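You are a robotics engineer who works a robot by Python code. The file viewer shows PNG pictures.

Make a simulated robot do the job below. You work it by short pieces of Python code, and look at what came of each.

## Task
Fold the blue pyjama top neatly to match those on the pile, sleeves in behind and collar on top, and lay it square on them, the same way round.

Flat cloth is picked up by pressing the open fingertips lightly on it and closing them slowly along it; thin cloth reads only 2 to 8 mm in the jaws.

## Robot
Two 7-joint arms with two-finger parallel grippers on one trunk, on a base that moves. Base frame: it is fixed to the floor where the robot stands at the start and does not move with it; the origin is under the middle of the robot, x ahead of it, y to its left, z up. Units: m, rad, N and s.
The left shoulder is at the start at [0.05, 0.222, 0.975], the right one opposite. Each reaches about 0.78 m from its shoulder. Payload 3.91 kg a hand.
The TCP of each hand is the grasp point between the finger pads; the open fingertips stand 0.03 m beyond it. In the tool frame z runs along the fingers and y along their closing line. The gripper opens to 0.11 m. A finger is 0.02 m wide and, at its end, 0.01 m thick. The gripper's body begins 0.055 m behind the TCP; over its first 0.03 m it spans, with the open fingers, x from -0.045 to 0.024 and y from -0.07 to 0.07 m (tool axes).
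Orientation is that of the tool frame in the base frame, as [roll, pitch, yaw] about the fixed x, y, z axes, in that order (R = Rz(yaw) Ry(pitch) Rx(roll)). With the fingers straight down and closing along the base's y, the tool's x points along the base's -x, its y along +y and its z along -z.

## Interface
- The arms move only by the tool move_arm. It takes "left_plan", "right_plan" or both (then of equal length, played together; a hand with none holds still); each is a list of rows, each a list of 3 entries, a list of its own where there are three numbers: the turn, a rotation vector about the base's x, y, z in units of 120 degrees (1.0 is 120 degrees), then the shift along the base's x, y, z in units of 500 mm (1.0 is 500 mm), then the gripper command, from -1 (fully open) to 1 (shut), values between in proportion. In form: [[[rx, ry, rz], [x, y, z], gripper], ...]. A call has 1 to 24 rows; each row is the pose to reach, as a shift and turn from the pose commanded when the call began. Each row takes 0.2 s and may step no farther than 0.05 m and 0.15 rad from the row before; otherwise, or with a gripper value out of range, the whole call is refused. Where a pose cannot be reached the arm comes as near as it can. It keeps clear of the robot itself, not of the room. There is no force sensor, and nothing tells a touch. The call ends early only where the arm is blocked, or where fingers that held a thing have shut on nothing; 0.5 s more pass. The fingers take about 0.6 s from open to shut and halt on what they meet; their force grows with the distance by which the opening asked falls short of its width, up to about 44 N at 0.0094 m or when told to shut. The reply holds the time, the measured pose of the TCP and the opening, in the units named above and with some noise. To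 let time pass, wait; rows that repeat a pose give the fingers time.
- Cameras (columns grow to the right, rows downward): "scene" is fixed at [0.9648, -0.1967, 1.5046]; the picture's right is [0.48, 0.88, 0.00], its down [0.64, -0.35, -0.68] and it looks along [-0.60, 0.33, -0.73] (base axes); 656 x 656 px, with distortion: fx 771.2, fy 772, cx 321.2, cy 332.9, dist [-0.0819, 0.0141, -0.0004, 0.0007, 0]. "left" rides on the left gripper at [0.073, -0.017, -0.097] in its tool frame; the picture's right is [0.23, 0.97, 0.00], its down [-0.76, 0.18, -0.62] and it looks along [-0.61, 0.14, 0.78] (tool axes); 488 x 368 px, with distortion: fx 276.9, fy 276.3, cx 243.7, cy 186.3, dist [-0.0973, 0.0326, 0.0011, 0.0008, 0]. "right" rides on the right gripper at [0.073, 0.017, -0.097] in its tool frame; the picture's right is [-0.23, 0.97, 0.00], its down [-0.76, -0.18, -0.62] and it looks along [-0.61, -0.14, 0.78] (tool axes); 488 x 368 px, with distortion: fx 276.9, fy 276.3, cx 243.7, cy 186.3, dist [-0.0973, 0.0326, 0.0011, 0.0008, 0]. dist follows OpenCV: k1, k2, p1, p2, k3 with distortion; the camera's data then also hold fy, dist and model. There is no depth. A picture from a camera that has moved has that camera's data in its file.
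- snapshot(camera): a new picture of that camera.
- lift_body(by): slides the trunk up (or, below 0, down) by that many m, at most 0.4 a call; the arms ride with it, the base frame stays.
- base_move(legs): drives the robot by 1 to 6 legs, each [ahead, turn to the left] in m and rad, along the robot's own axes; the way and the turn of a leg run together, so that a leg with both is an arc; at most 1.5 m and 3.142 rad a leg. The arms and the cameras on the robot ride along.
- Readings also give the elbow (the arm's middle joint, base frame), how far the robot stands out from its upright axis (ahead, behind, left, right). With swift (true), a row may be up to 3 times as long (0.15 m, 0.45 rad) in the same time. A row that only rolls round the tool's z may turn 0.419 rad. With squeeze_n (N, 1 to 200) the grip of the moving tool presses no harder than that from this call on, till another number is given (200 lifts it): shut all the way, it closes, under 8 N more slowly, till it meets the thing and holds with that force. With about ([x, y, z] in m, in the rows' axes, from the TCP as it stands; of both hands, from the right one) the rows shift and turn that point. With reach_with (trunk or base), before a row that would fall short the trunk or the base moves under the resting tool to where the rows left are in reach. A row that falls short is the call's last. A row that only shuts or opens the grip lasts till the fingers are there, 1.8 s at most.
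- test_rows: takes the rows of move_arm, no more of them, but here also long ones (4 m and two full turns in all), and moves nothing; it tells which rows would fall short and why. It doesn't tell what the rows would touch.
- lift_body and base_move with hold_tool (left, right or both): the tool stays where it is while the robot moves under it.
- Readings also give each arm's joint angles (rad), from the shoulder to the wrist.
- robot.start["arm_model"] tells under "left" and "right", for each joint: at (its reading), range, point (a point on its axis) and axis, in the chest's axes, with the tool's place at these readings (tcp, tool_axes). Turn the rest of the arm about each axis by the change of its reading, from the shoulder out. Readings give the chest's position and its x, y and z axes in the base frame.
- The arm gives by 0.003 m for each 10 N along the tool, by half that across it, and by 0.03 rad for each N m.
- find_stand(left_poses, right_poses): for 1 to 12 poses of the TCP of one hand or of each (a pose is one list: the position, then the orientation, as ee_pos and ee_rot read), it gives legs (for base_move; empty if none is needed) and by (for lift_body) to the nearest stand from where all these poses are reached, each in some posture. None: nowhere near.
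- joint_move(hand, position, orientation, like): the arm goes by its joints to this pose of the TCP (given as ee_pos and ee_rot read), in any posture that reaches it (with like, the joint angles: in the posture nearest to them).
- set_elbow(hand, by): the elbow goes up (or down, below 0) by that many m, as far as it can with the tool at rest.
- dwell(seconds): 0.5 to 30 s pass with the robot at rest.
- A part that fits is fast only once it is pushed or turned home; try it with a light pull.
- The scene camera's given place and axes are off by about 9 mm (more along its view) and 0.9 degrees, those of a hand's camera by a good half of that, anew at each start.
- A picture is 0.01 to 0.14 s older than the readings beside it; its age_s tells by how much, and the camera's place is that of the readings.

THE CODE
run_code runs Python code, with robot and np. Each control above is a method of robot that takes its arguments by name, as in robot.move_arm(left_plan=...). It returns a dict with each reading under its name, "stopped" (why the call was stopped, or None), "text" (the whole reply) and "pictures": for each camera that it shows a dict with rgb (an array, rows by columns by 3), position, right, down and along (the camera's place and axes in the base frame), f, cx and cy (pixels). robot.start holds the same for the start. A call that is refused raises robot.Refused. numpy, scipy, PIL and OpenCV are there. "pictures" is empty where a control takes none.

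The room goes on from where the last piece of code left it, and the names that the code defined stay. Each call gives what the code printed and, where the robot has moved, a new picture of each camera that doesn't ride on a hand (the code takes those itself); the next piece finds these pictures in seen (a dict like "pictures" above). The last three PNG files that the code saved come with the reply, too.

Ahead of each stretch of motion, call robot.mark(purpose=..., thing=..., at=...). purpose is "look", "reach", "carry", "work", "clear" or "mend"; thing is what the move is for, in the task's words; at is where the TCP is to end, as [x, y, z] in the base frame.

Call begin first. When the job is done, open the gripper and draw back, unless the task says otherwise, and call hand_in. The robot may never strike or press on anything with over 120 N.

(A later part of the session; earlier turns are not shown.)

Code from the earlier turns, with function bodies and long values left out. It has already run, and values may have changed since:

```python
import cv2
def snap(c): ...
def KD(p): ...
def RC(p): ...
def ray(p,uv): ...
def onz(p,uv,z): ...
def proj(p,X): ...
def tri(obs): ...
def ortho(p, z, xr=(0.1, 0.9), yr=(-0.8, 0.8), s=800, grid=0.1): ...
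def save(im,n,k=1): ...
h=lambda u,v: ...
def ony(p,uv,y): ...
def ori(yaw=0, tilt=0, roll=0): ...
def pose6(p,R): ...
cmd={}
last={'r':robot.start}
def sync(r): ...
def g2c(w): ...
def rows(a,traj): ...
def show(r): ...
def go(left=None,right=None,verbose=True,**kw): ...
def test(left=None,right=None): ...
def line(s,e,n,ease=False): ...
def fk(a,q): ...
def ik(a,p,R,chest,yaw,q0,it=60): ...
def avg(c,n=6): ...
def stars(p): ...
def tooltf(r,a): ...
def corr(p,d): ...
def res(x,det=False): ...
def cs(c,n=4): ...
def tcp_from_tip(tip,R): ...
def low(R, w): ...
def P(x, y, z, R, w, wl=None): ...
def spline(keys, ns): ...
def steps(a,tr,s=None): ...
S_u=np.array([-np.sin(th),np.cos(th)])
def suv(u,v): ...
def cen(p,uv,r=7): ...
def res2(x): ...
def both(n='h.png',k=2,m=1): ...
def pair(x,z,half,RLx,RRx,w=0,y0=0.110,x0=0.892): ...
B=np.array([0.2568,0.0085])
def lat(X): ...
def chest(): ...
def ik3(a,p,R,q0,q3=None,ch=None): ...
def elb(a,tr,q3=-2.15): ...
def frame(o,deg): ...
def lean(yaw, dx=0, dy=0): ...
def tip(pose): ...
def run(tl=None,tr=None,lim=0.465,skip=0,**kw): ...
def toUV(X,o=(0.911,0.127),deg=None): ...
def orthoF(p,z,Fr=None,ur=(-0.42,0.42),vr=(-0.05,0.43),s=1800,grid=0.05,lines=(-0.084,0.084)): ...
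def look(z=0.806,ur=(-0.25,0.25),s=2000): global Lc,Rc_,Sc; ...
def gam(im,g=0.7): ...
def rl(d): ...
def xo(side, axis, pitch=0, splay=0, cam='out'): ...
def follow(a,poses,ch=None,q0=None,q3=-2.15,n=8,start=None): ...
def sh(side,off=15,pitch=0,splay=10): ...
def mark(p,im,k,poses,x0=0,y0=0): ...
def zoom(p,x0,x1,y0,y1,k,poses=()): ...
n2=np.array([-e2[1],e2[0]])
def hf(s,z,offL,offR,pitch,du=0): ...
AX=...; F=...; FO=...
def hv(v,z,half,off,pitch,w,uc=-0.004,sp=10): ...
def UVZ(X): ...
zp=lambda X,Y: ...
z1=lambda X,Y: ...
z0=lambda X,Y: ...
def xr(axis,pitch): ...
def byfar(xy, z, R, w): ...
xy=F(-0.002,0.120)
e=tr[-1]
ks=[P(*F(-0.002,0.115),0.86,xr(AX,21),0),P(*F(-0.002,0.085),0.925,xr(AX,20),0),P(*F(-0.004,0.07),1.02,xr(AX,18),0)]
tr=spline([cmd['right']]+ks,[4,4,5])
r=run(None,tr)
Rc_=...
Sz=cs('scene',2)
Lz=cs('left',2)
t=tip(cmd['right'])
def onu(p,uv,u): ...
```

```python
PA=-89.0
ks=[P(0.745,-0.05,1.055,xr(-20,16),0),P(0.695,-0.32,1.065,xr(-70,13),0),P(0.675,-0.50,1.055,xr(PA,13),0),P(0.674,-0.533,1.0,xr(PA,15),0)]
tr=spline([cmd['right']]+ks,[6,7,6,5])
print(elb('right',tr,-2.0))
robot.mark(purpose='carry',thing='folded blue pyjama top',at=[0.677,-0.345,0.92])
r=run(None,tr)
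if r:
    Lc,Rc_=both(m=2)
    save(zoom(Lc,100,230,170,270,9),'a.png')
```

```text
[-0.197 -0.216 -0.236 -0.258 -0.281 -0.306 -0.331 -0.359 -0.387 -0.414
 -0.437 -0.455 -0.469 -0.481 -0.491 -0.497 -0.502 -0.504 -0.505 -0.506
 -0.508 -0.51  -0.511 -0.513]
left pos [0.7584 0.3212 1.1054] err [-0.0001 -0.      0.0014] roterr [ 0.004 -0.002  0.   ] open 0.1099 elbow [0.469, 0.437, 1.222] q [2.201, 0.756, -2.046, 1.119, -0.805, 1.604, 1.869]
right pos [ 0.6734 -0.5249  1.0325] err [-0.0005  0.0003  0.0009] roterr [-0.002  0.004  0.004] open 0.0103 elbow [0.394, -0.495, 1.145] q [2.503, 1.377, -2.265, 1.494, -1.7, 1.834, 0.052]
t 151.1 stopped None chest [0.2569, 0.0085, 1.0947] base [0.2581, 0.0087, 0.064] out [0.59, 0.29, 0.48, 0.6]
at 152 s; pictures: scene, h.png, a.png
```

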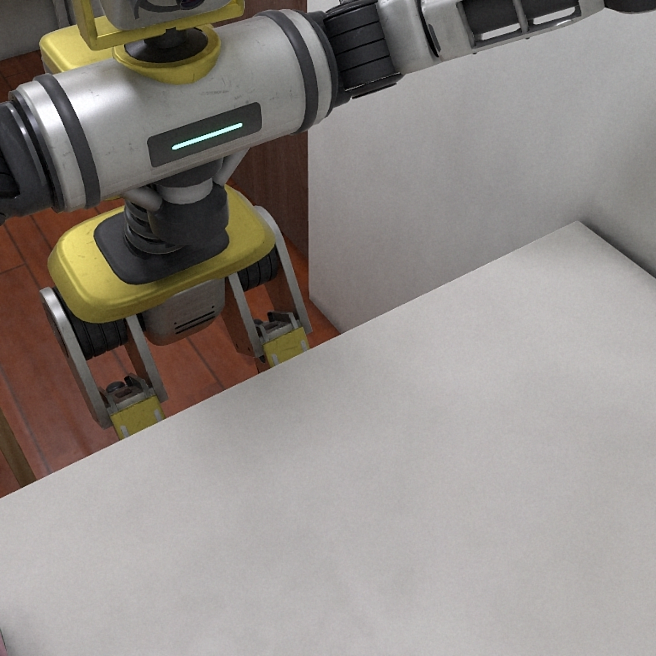

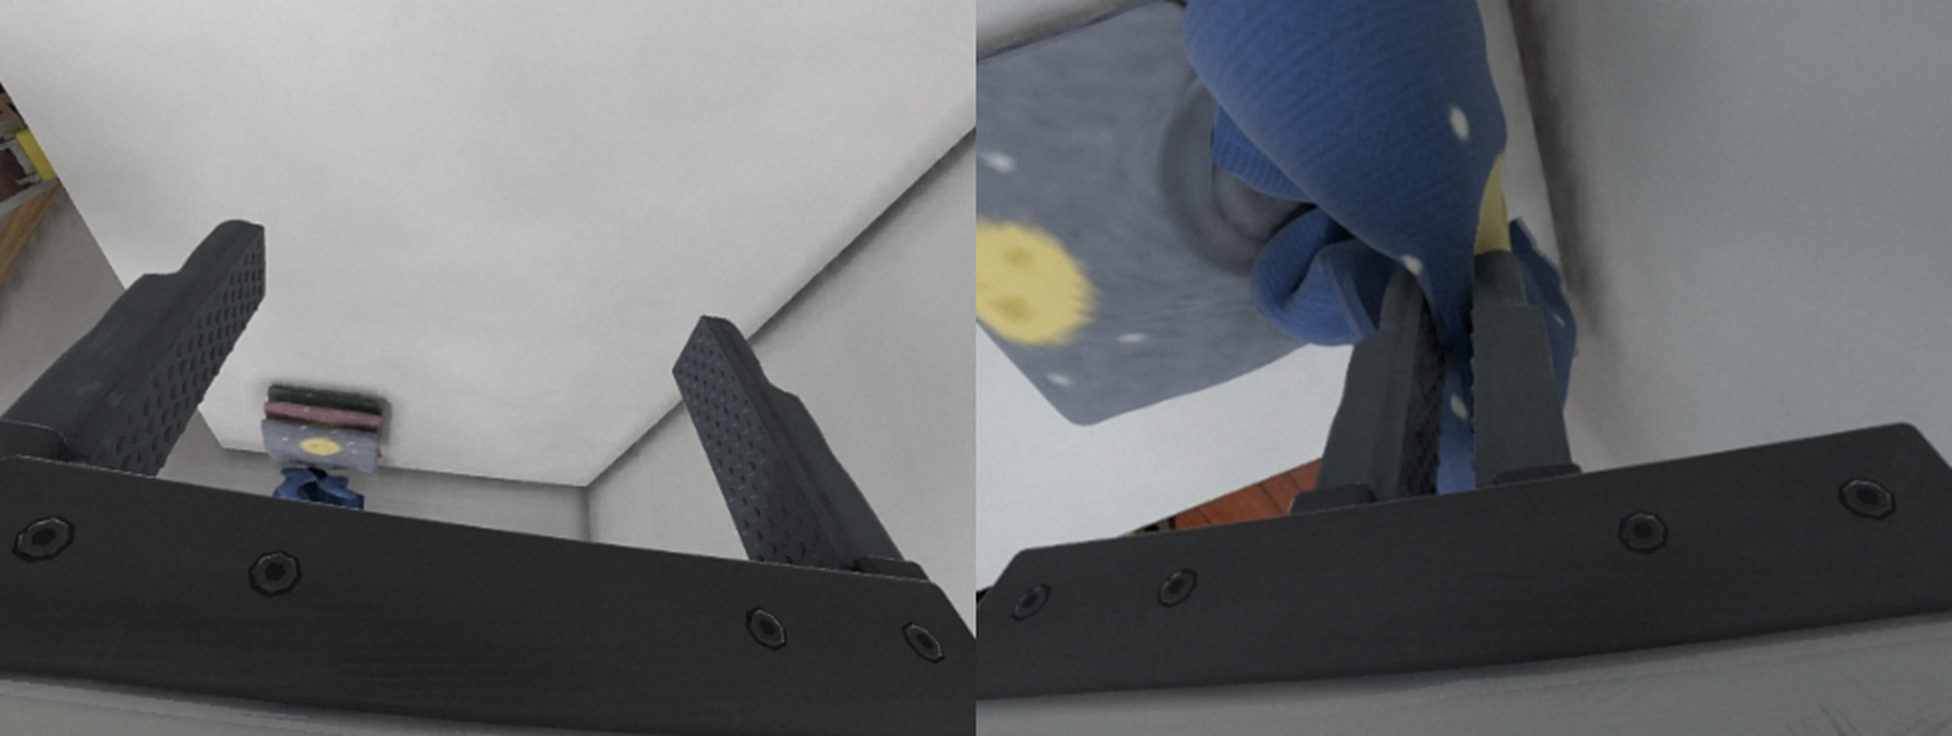

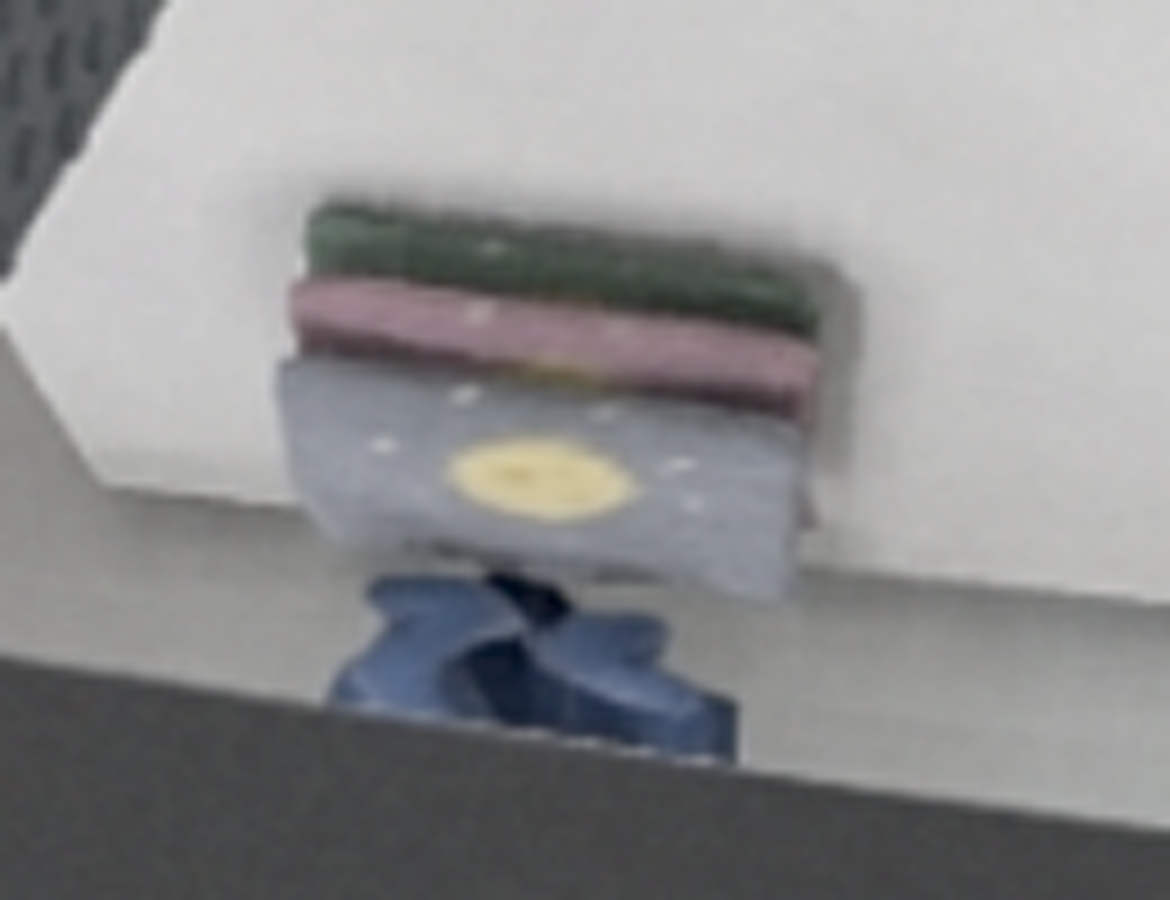

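```python
l1=(np.array([0.665,-0.16,0.985]),lean(270,0,-52),0.11)
tl=line(cmd['left'],l1,14,True)
robot.mark(purpose='look',thing='hanging hem half of the blue pyjama top',at=list(map(float,tl[-1][0])))
r=run(tl,None)
if r:
    Lc,Rc_=cs('left',3),cs('right',3)
    save(gam(Lc['rgb']),'a.png',3); save(gam(Rc_['rgb'][0:260,60:330]),'b.png',4)
```

```text
left pos [ 0.6645 -0.1605  0.9865] err [-0.0005 -0.0005  0.0015] roterr [-0.001 -0.003 -0.   ] open 0.1099 elbow [0.576, 0.252, 1.183] q [1.897, 0.063, -1.92, 1.557, -0.712, 0.421, 2.506]
right pos [ 0.6735 -0.5248  1.0323] err [-0.0004  0.0004  0.0007] roterr [-0.002  0.002  0.004] open 0.0103 elbow [0.394, -0.495, 1.145] q [2.505, 1.377, -2.264, 1.494, -1.7, 1.834, 0.052]
t 155.8 stopped None chest [0.2569, 0.0086, 1.094] base [0.2581, 0.0087, 0.064] out [0.48, 0.29, 0.29, 0.6]
at 156 s; pictures: scene, a.png, b.png
```

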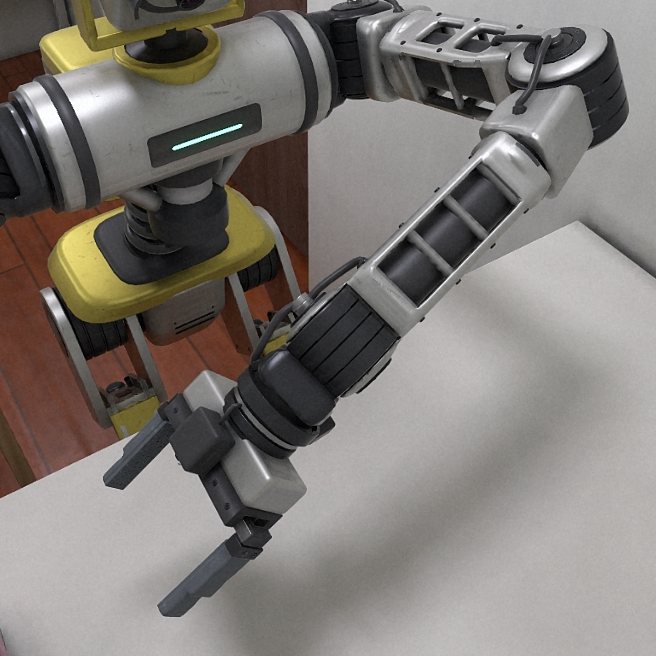

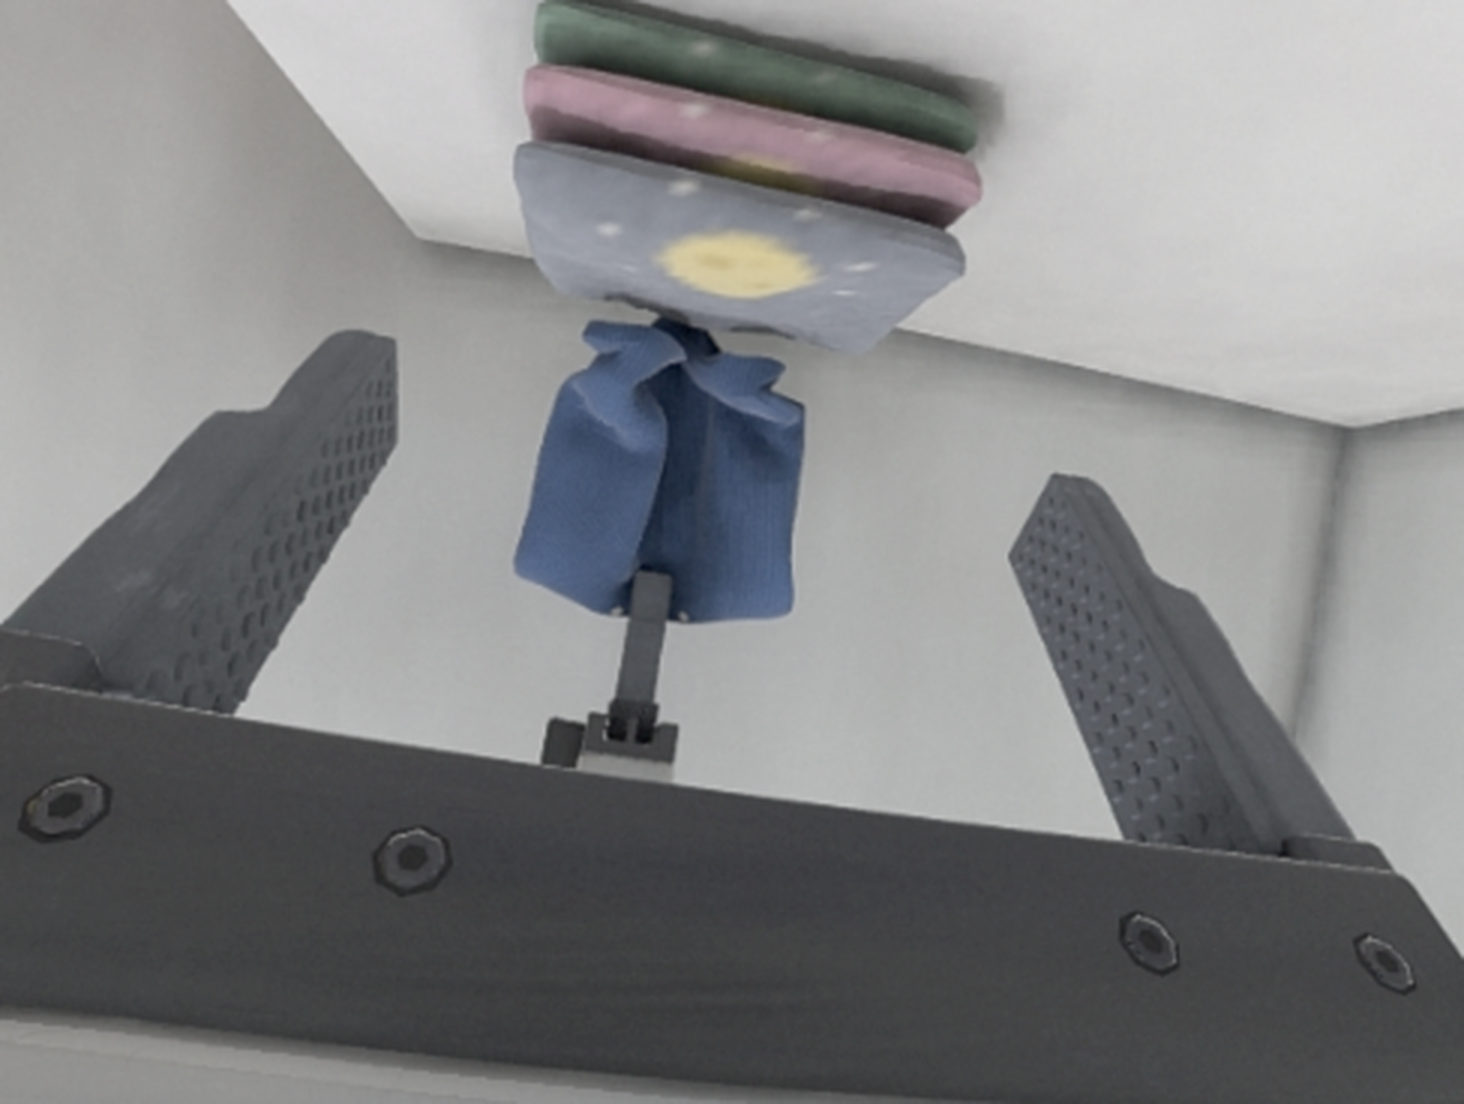

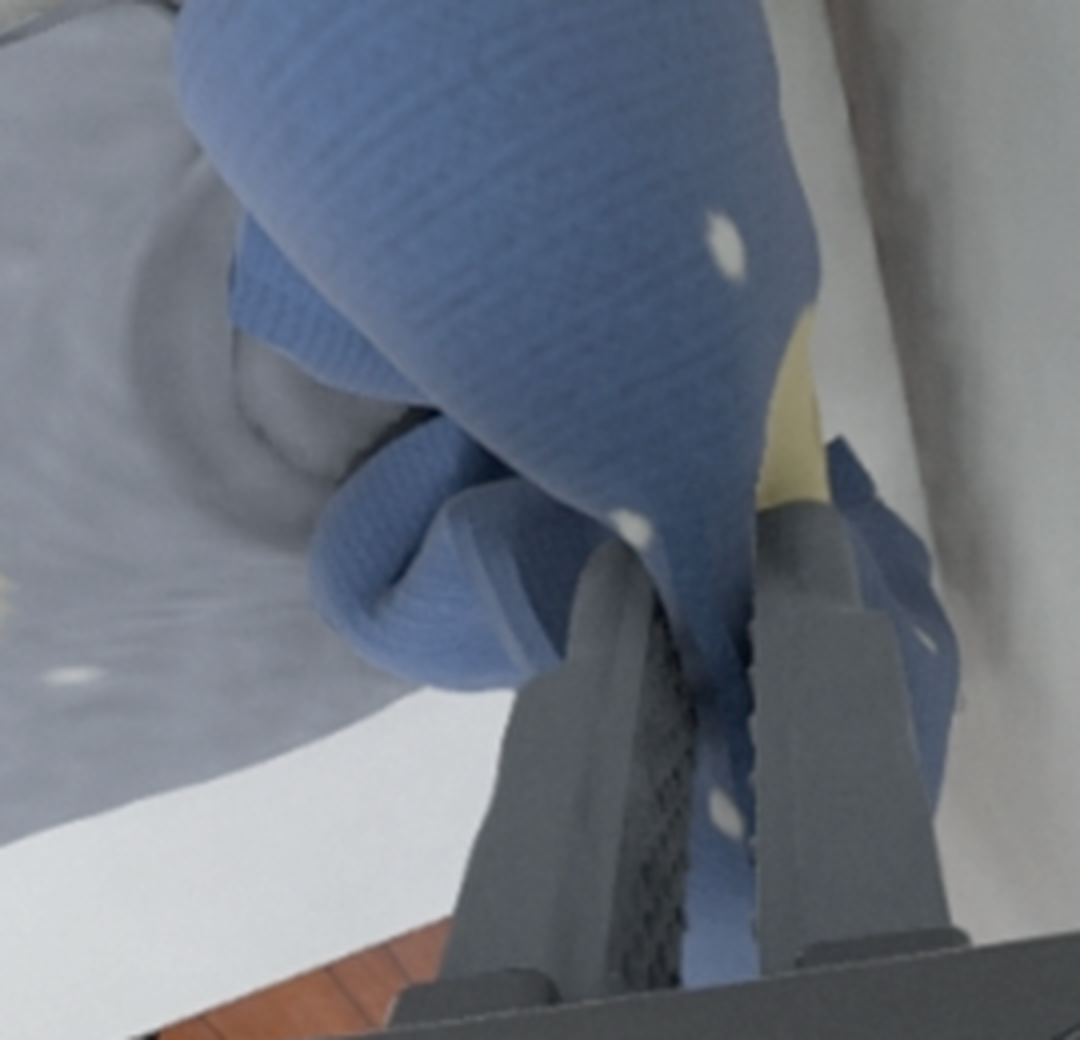

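```python
def front(p,y,xr_=(0.56,0.80),zr=(0.80,1.06),s=4000,grid=0.02):
    xs=np.arange(xr_[1],xr_[0],-1/s); zs=np.arange(zr[1],zr[0],-1/s)
    X,Z=np.meshgrid(xs,zs)
    uv=proj(p,np.c_[X.ravel(),np.full(X.size,y),Z.ravel()]).astype(np.float32)
    im=cv2.remap(np.ascontiguousarray(p['rgb']),uv[:,0].reshape(X.shape),uv[:,1].reshape(X.shape),cv2.INTER_CUBIC)
    im=gam(im,0.75)
    for x in np.arange(xr_[0],xr_[1],grid): u=int((xr_[1]-x)*s); cv2.line(im,(u,0),(u,10),(255,0,0),1); cv2.putText(im,f'{x:.2f}',(u+2,22),0,0.4,(0,120,0),1)
    for z in np.arange(zr[0],zr[1],grid): v=int((zr[1]-z)*s); cv2.line(im,(0,v),(10,v),(255,0,0),1); cv2.putText(im,f'{z:.2f}',(12,v),0,0.4,(0,120,0),1)
    return im
Lz=cs('left',8)
save(front(Lz,-0.50),'a.png')
```

```text
at 156 s; pictures: a.png
```

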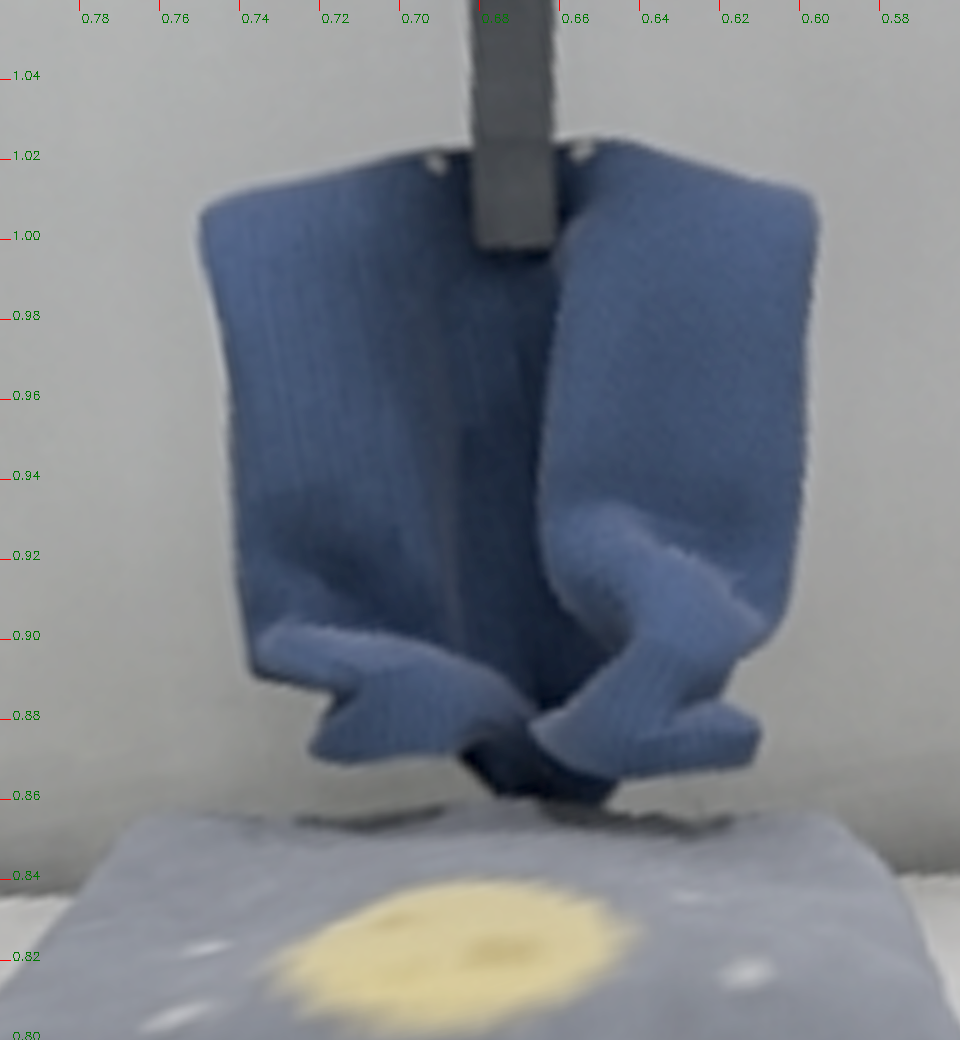

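```python
ks=[P(0.674,-0.538,1.052,xr(PA,15),0),P(0.674,-0.566,1.05,xr(PA,18),0),P(0.674,-0.568,1.02,xr(PA,20),0)]
tr=spline([cmd['right']]+ks,[3,3,4])
print(elb('right',tr,-2.0))
robot.mark(purpose='mend',thing='buckled hem of the blue pyjama top',at=list(map(float,tr[-1][0])))
r=run(None,tr)
if r:
    Lc,Rc_=cs('left',3),cs('right',2)
    save(front(Lc,-0.53,zr=(0.80,1.08)),'a.png'); save(gam(Rc_['rgb']),'b.png',2.5)
```

```text
[-0.51  -0.508 -0.507 -0.507 -0.507 -0.508 -0.508 -0.509 -0.51  -0.512]
left pos [ 0.6646 -0.1601  0.9864] err [-0.0004 -0.0001  0.0014] roterr [-0.001 -0.003 -0.   ] open 0.1099 elbow [0.576, 0.253, 1.183] q [1.897, 0.065, -1.922, 1.557, -0.714, 0.419, 2.506]
right pos [ 0.6733 -0.5573  1.0515] err [-0.0005  0.0004 -0.0001] roterr [-0.002  0.002  0.002] open 0.0103 elbow [0.396, -0.494, 1.148] q [2.494, 1.365, -2.222, 1.417, -1.808, 1.857, -0.045]
t 158.9 stopped None chest [0.2569, 0.0085, 1.094] base [0.2581, 0.0088, 0.064] out [0.48, 0.29, 0.29, 0.63]
at 160 s; pictures: scene, a.png, b.png
```

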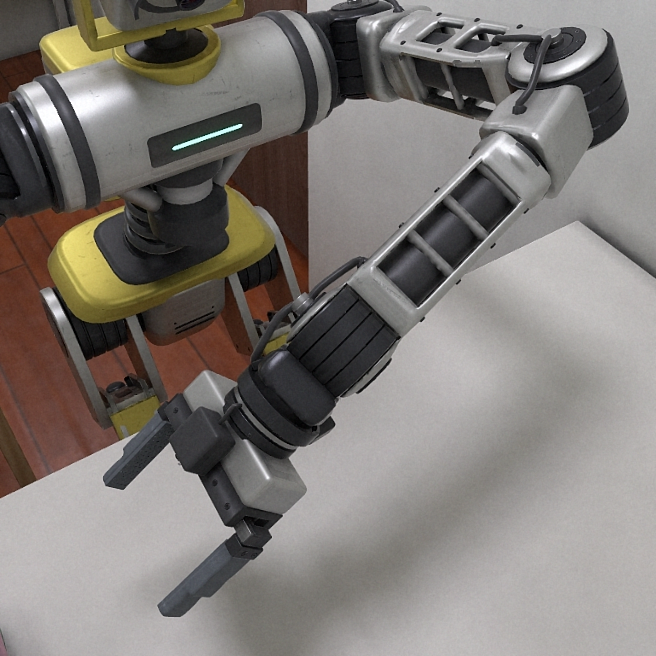

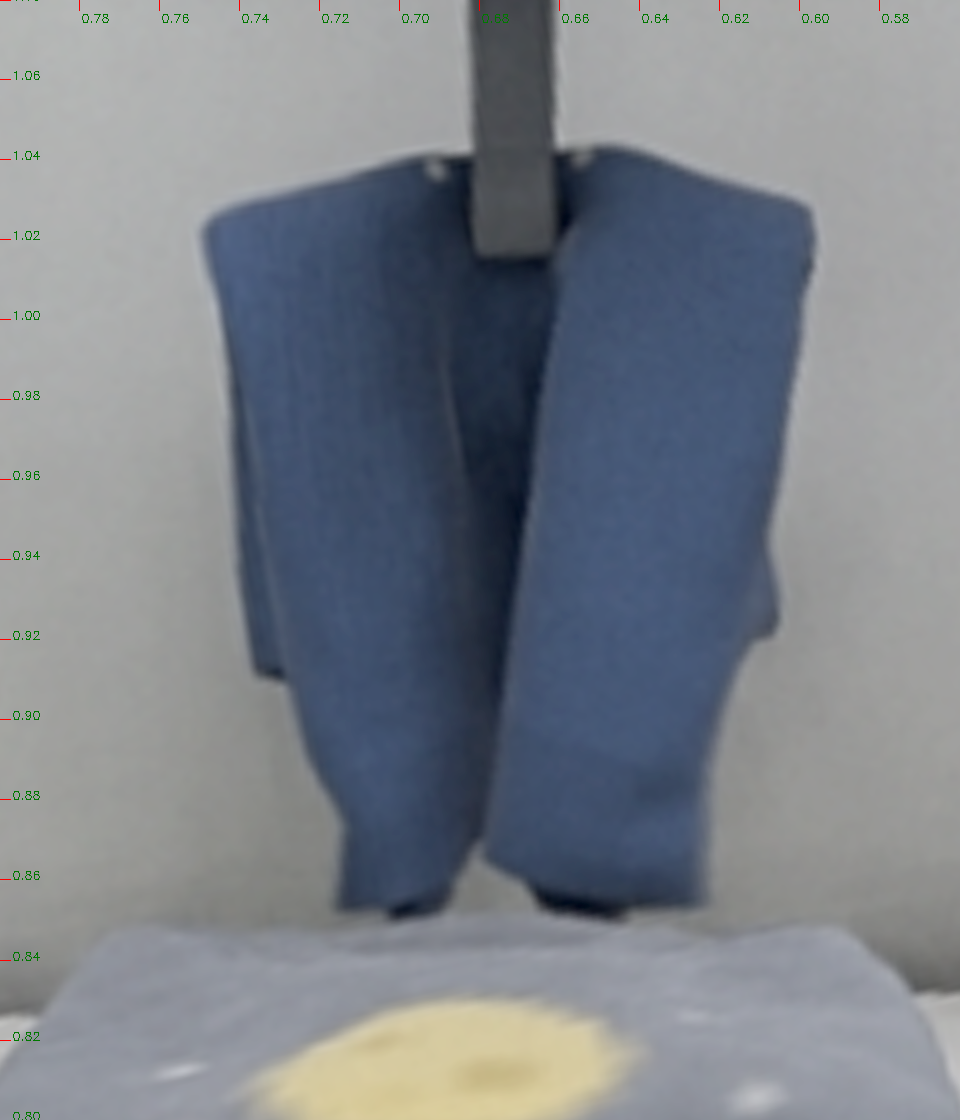

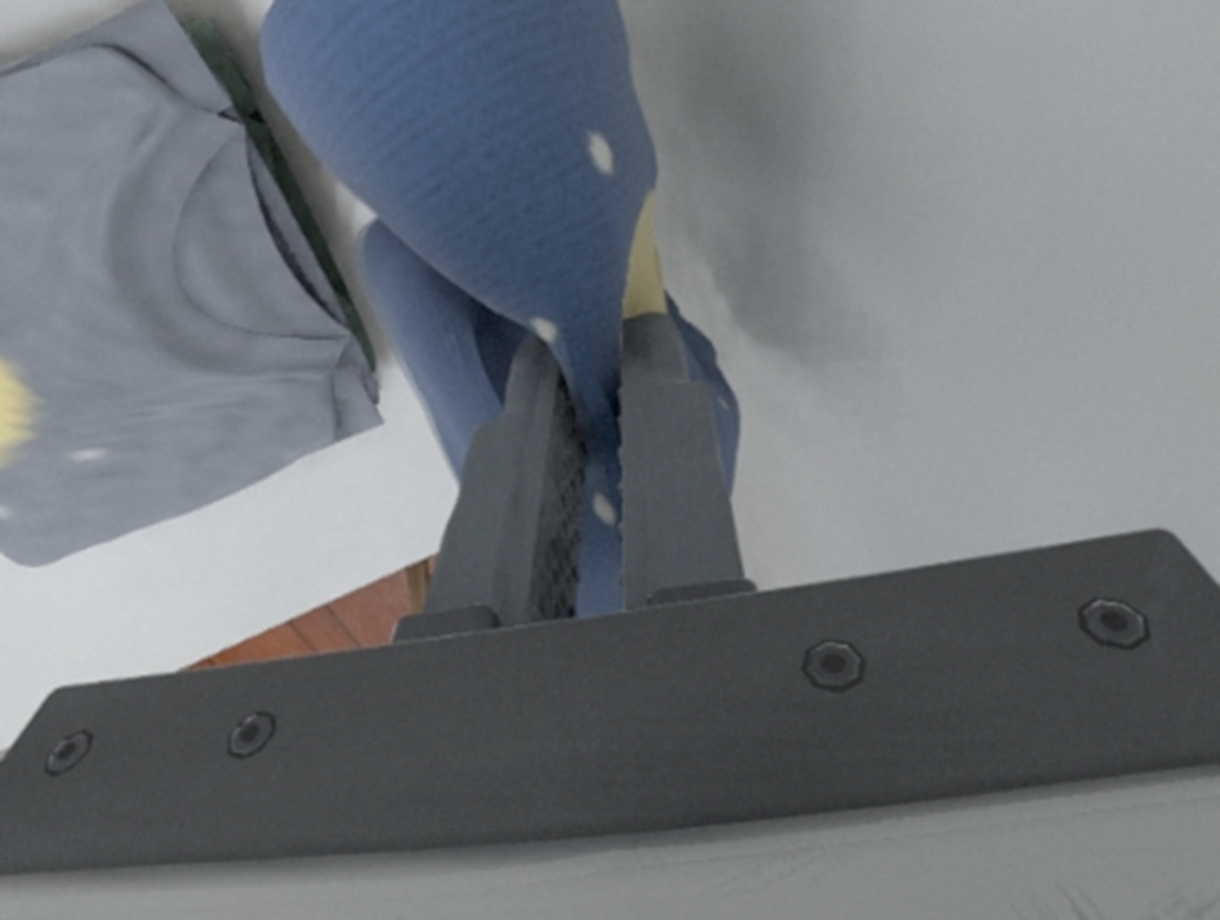

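```python
def wallgap(tr):
    out=[]
    for p,R,w in tr:
        pts=[(np.array([0,sy*0.07,z]),0.0) for sy in(-1,1) for z in(-0.055,-0.11)]+[(np.array([0,0,-0.19]),0.06),(np.array([0,0,-0.14]),0.05)]
        out.append(min(0.672+((p+R.apply(c))[:2]-B)@S_u-rad for c,rad in pts))
    return np.round(out,3)
ks=[P(0.674,-0.555,1.06,xr(PA,12),0),P(0.674,-0.51,1.068,xr(PA,-5),0),P(0.674,-0.468,1.062,xr(PA,-22),0)]
tr=spline([cmd['right']]+ks,[3,4,4])
print(elb('right',tr,-2.0),wallgap(tr))
robot.mark(purpose='mend',thing='pleat in the hem half of the blue pyjama top',at=list(map(float,tr[-1][0])))
if wallgap(tr).min()>0.018:
  r=run(None,tr)
  if r:
    Lc,Rc_=cs('left',3),cs('right',2)
    save(front(Lc,-0.47,zr=(0.82,1.10)),'a.png'); save(gam(Rc_['rgb']),'b.png',2.5)
```

```text
[-0.509 -0.507 -0.505 -0.504 -0.503 -0.502 -0.502 -0.502 -0.502 -0.502
 -0.503] [0.029 0.029 0.03  0.032 0.037 0.042 0.044 0.041 0.036 0.031 0.025]
left pos [ 0.6646 -0.1602  0.9864] err [-0.0004 -0.0002  0.0014] roterr [-0.001 -0.003 -0.   ] open 0.1099 elbow [0.576, 0.253, 1.183] q [1.897, 0.065, -1.922, 1.557, -0.714, 0.419, 2.506]
right pos [ 0.674  -0.4794  1.0946] err [-0.0002 -0.0002  0.001 ] roterr [ 0.002 -0.002  0.002] open 0.0101 elbow [0.417, -0.485, 1.161] q [2.368, 1.285, -2.011, 1.086, -1.122, 2.002, -0.024]
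t 163.2 stopped None chest [0.2569, 0.0085, 1.094] base [0.2581, 0.0087, 0.064] out [0.48, 0.29, 0.29, 0.63]
at 164 s; pictures: scene, a.png, b.png
```

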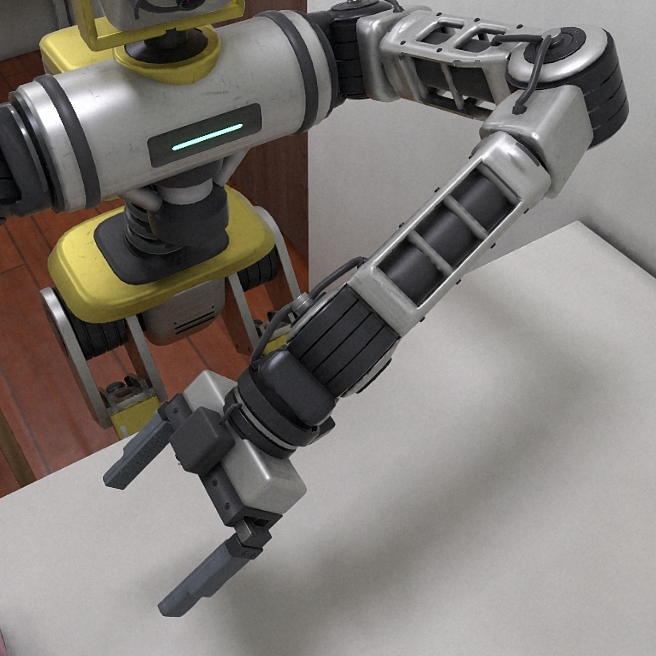

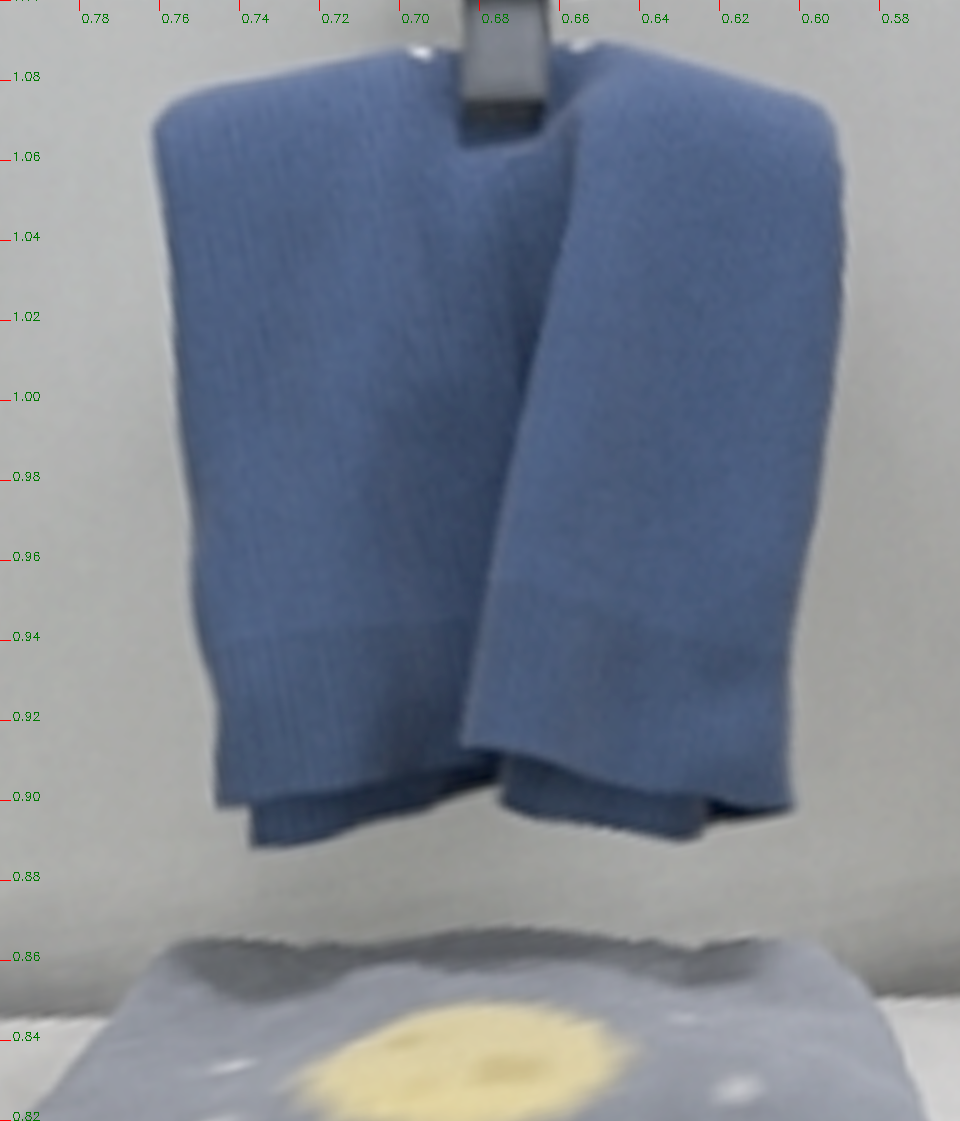

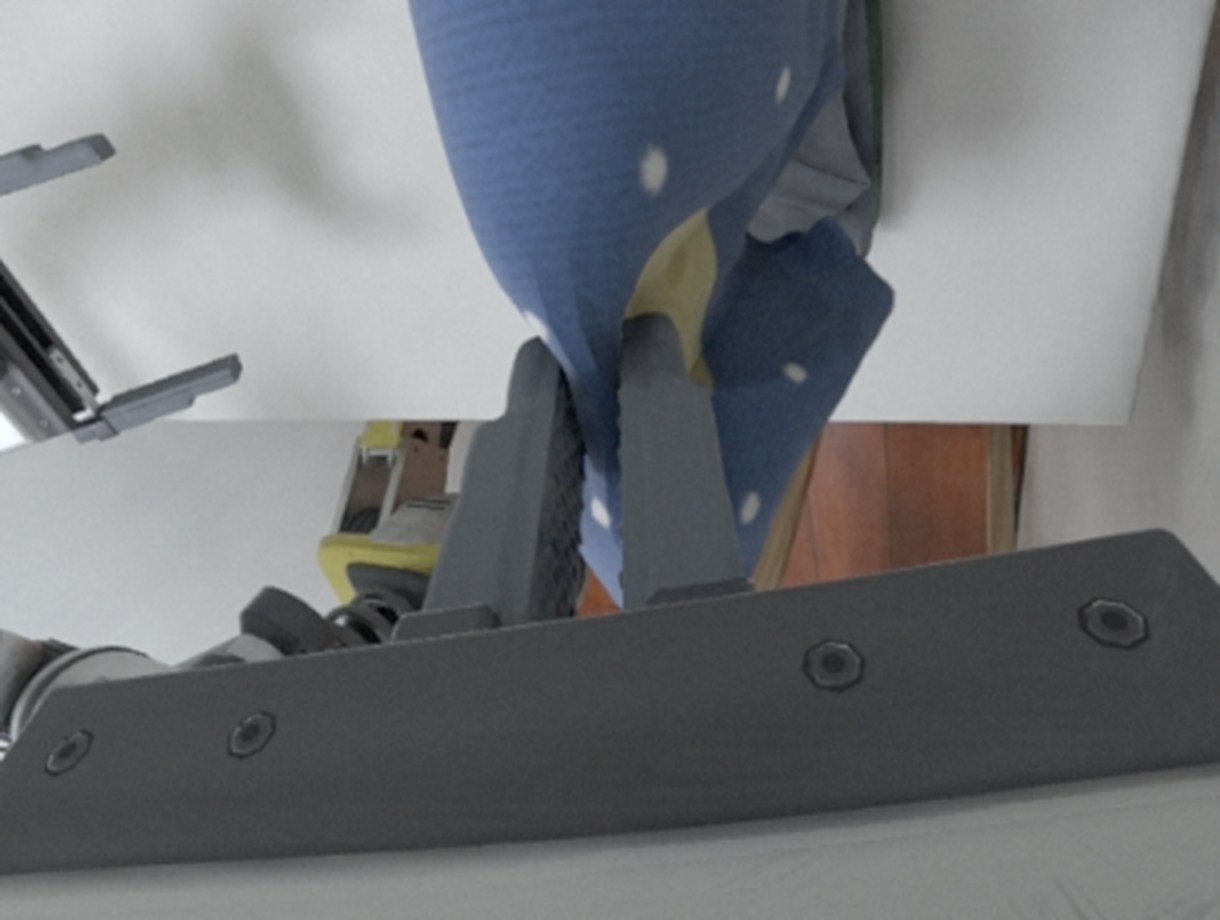

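```python
ks=[P(0.674,-0.512,1.056,xr(PA,-14),0),P(0.674,-0.495,1.036,xr(PA,-19),0),P(0.675,-0.462,1.007,xr(PA,-26),0),P(0.675,-0.422,0.962,xr(PA,-24),0),P(0.676,-0.388,0.922,xr(PA,-6),0),P(0.676,-0.364,0.893,xr(PA,14),0)]
tr=spline([cmd['right']]+ks,[5,2,3,3,4,4])
print(elb('right',tr,-2.0),wallgap(tr))
robot.mark(purpose='carry',thing='folded blue pyjama top',at=list(map(float,tr[-1][0])))
if wallgap(tr).min()>0.008:
  r=run(None,tr)
  if r:
    Lc,Rc_=cs('left',3),cs('right',2)
    save(front(Lc,-0.36,zr=(0.79,1.0)),'a.png'); save(gam(Rc_['rgb']),'b.png',2.5)
    save(ortho(Rc_,0.885,xr=(0.54,0.82),yr=(-0.56,-0.26),s=2600,grid=0.02),'o.png')
```

```text
[-0.502 -0.501 -0.5   -0.501 -0.501 -0.503 -0.506 -0.507 -0.509 -0.511
 -0.513 -0.514 -0.515 -0.516 -0.515 -0.515 -0.513 -0.512 -0.509 -0.505
 -0.5  ] [0.014 0.008 0.006 0.007 0.011 0.008 0.009 0.011 0.013 0.017 0.032 0.049
 0.064 0.09  0.115 0.14  0.163 0.182 0.197 0.21  0.224]
at 164 s; pictures: none, as the robot has not moved
```

```python
print(cmd)
pl=cs('left',3); pr=cs('right',3)
save(pl['rgb'],'l.png',2); save(pr['rgb'],'r.png',2)
```

```text
{'left': [array([ 0.665, -0.16 ,  0.985]), Rotation.from_matrix(array([[ 0.    ,  1.    , -0.    ],
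                            [ 0.6157, -0.    , -0.788 ],
                            [-0.788 ,  0.    , -0.6157]])), 0.11], 'right': [array([ 0.6742, -0.4792,  1.0936]), Rotation.from_matrix(array([[ 0.9998,  0.0162, -0.0065],
                            [ 0.0175, -0.927 ,  0.3745],
                            [-0.    , -0.3746, -0.9272]])), 0.0]}
at 167 s; pictures: l.png, r.png
```

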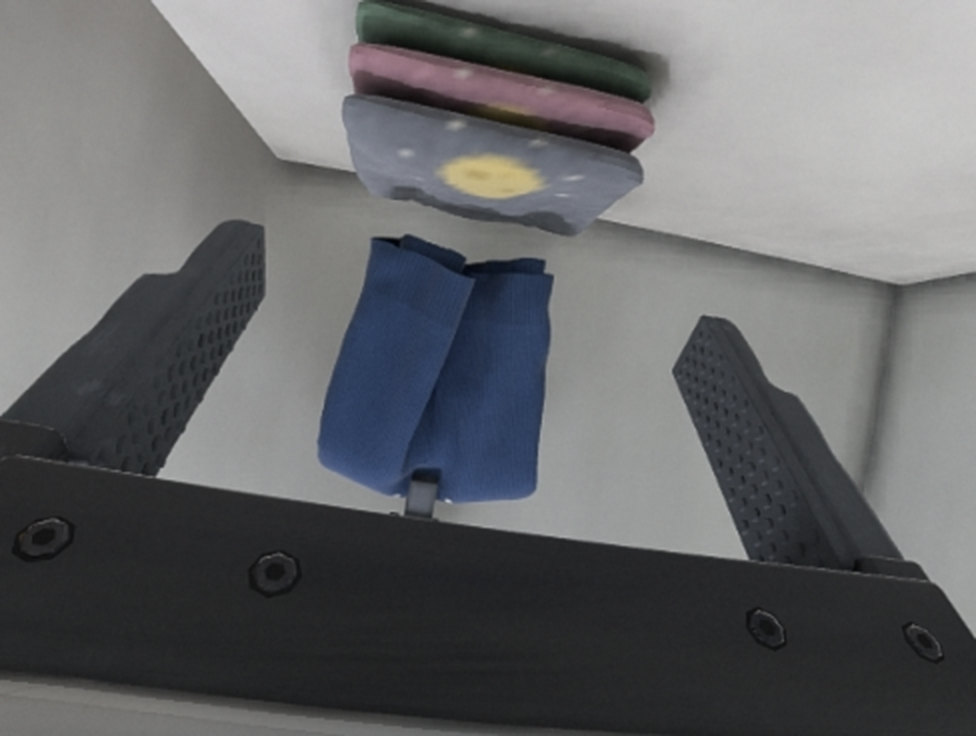

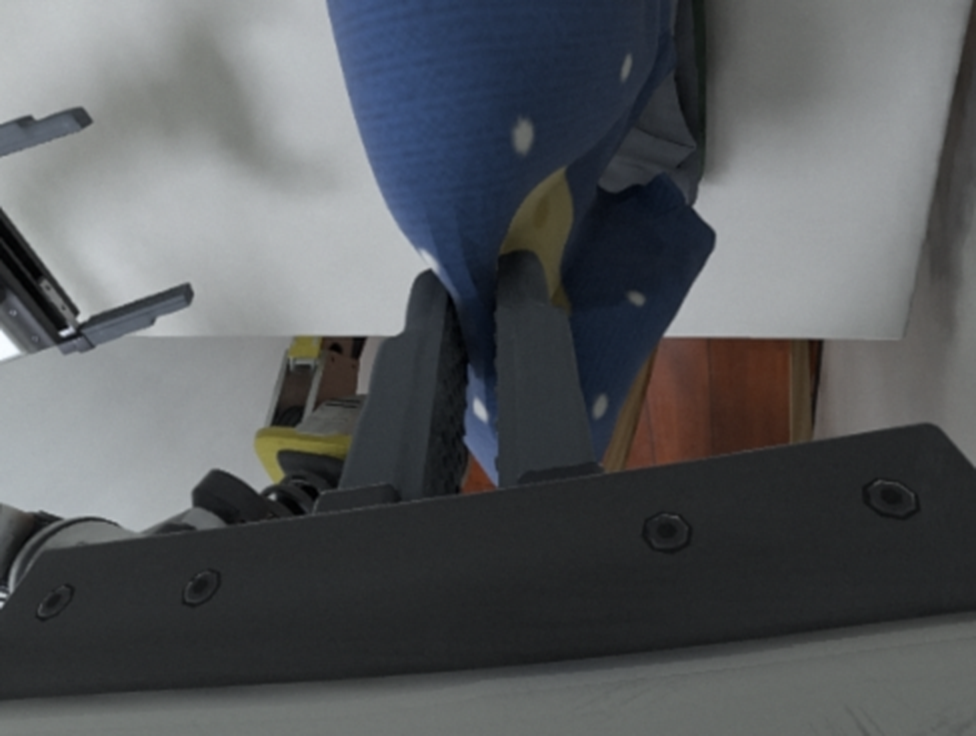

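```python
save(front(pl,-0.455,zr=(0.80,1.10)),'f.png',1)
keys=[P(0.674,-0.508,1.056,xr(PA,-14),0),P(0.674,-0.493,1.036,xr(PA,-19),0),P(0.675,-0.462,1.007,xr(PA,-26),0),P(0.675,-0.422,0.962,xr(PA,-24),0),P(0.676,-0.388,0.922,xr(PA,-6),0),P(0.676,-0.364,0.893,xr(PA,14),0)]
tr=spline([tuple(cmd['right'])]+keys,[5,2,3,3,4,4])
print(wallgap(tr)); print(steps('right',tr)); print(test(None,tr))
print(last['r']['text'][:1500])
```

```text
[0.016 0.011 0.009 0.011 0.015 0.011 0.011 0.012 0.014 0.017 0.032 0.049
 0.064 0.09  0.115 0.14  0.163 0.182 0.197 0.21  0.224]
(np.float64(0.021848144752408517), 0.08726646259971653)
every row is in reach
time: 163.2
left_ee_pos: [0.6646, -0.1602, 0.9864]
left_ee_rot: [3.136, 0.909, 1.566]
left_opening: 0.1099
left_joint angles: [1.897, 0.065, -1.922, 1.557, -0.714, 0.419, 2.506]
left_elbow: [0.576, 0.253, 1.183]
right_ee_pos: [0.674, -0.4794, 1.0946]
right_ee_rot: [-2.756, -0.002, 0.019]
right_opening: 0.0101
right_joint angles: [2.368, 1.285, -2.011, 1.086, -1.122, 2.002, -0.024]
right_elbow: [0.417, -0.485, 1.161]
right joints allow a turn about the tool's z of: [2.967, -2.967]
trunk travel left (down, up): [-0.337, 0.146]
robot x, y, heading: [0.2581, 0.0087, 0.064]
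stands out: [0.48, 0.29, 0.29, 0.63]
chest position: [0.2569, 0.0085, 1.094]
chest axes: [[0.9978, 0.0656, 0.0], [-0.0656, 0.9978, 0.0001], [0.0, -0.0001, 1.0]]
at 167 s; pictures: scene, f.png
```

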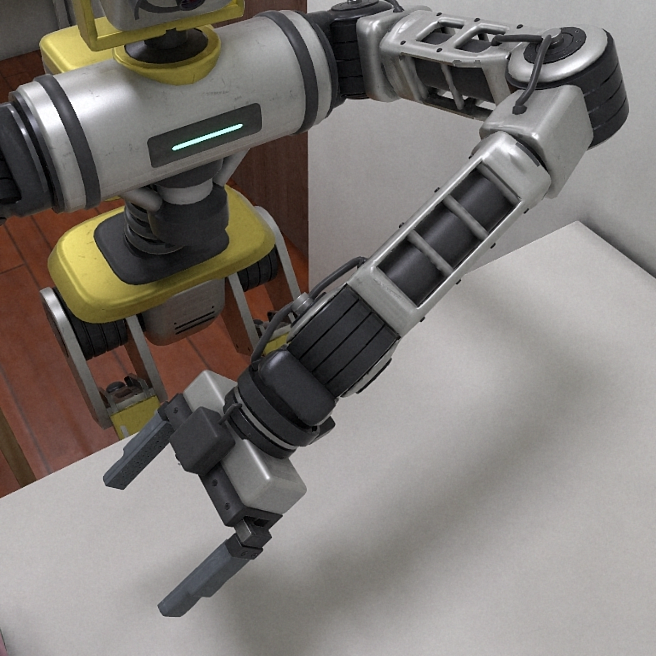

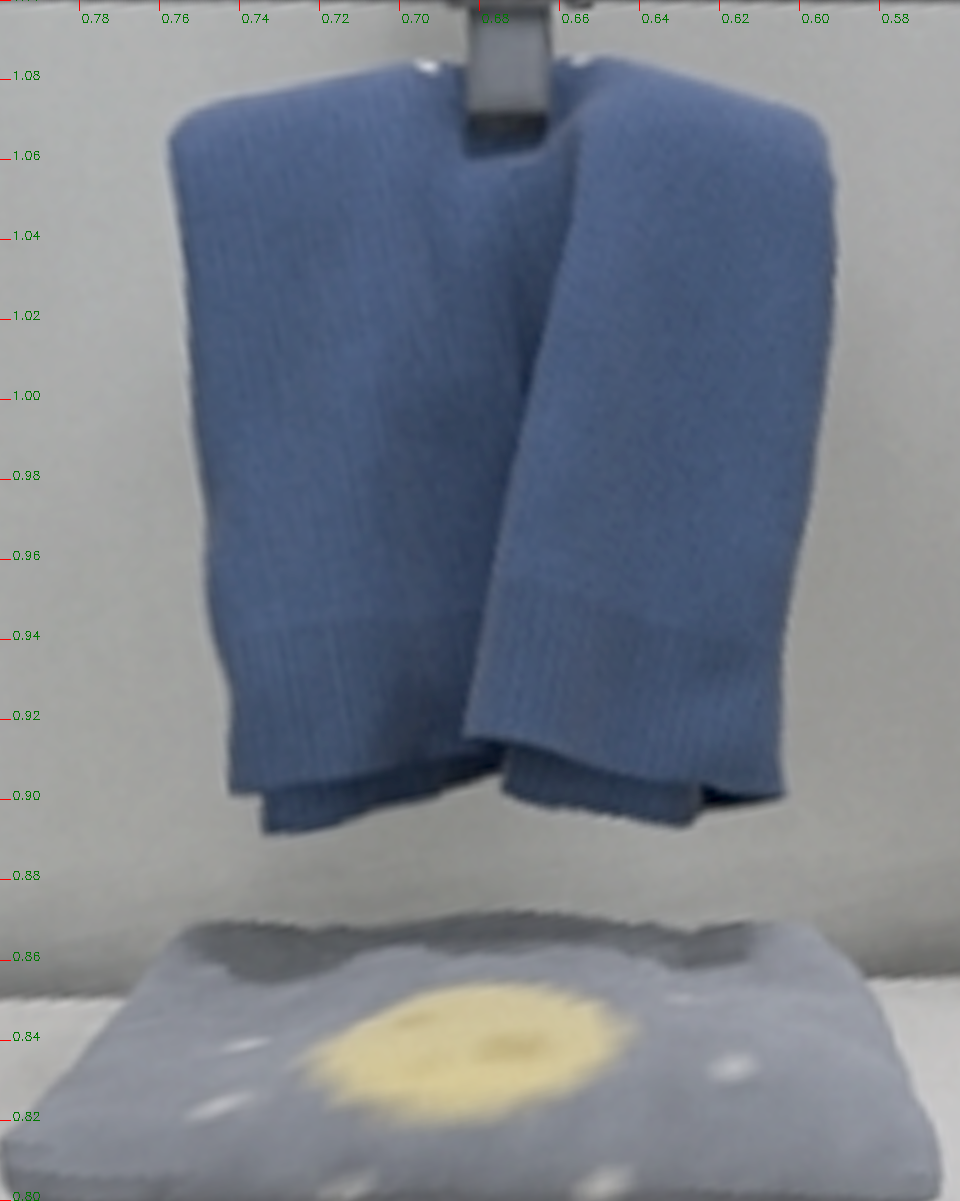

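```python
robot.mark(purpose='carry',thing='blue pyjama top',at=[float(v) for v in tr[-1][0]])
r=run(None,tr[:13])
print(r['stopped'], r['right_ee_pos'], r['right_opening'], r['stands out'] if 'stands out' in r else '')
pl=cs('left',3); pr=cs('right',3)
save(front(pl,-0.44,zr=(0.80,1.04)),'f.png',1); save(gam(pr['rgb'],0.75),'r.png',2); save(gam(pl['rgb'][::-1,::-1].copy(),0.75),'l.png',2)
```

```text
left pos [ 0.6647 -0.16    0.9863] err [-0.0003  0.      0.0013] roterr [-0.003 -0.003 -0.   ] open 0.1099 elbow [0.576, 0.253, 1.184] q [1.895, 0.065, -1.922, 1.557, -0.714, 0.417, 2.505]
right pos [ 0.675  -0.4339  0.9939] err [-0.0002  0.0003  0.0004] roterr [-0.003  0.007  0.002] open 0.0101 elbow [0.393, -0.498, 1.123] q [2.232, 1.433, -2.087, 1.412, -1.089, 1.712, 0.07]
t 169.8 stopped None chest [0.257, 0.0086, 1.0951] base [0.2581, 0.0088, 0.064] out [0.49, 0.29, 0.29, 0.59]
None [0.675, -0.4339, 0.9939] 0.0101 [0.49, 0.29, 0.29, 0.59]
at 170 s; pictures: scene, f.png, r.png, l.png
```

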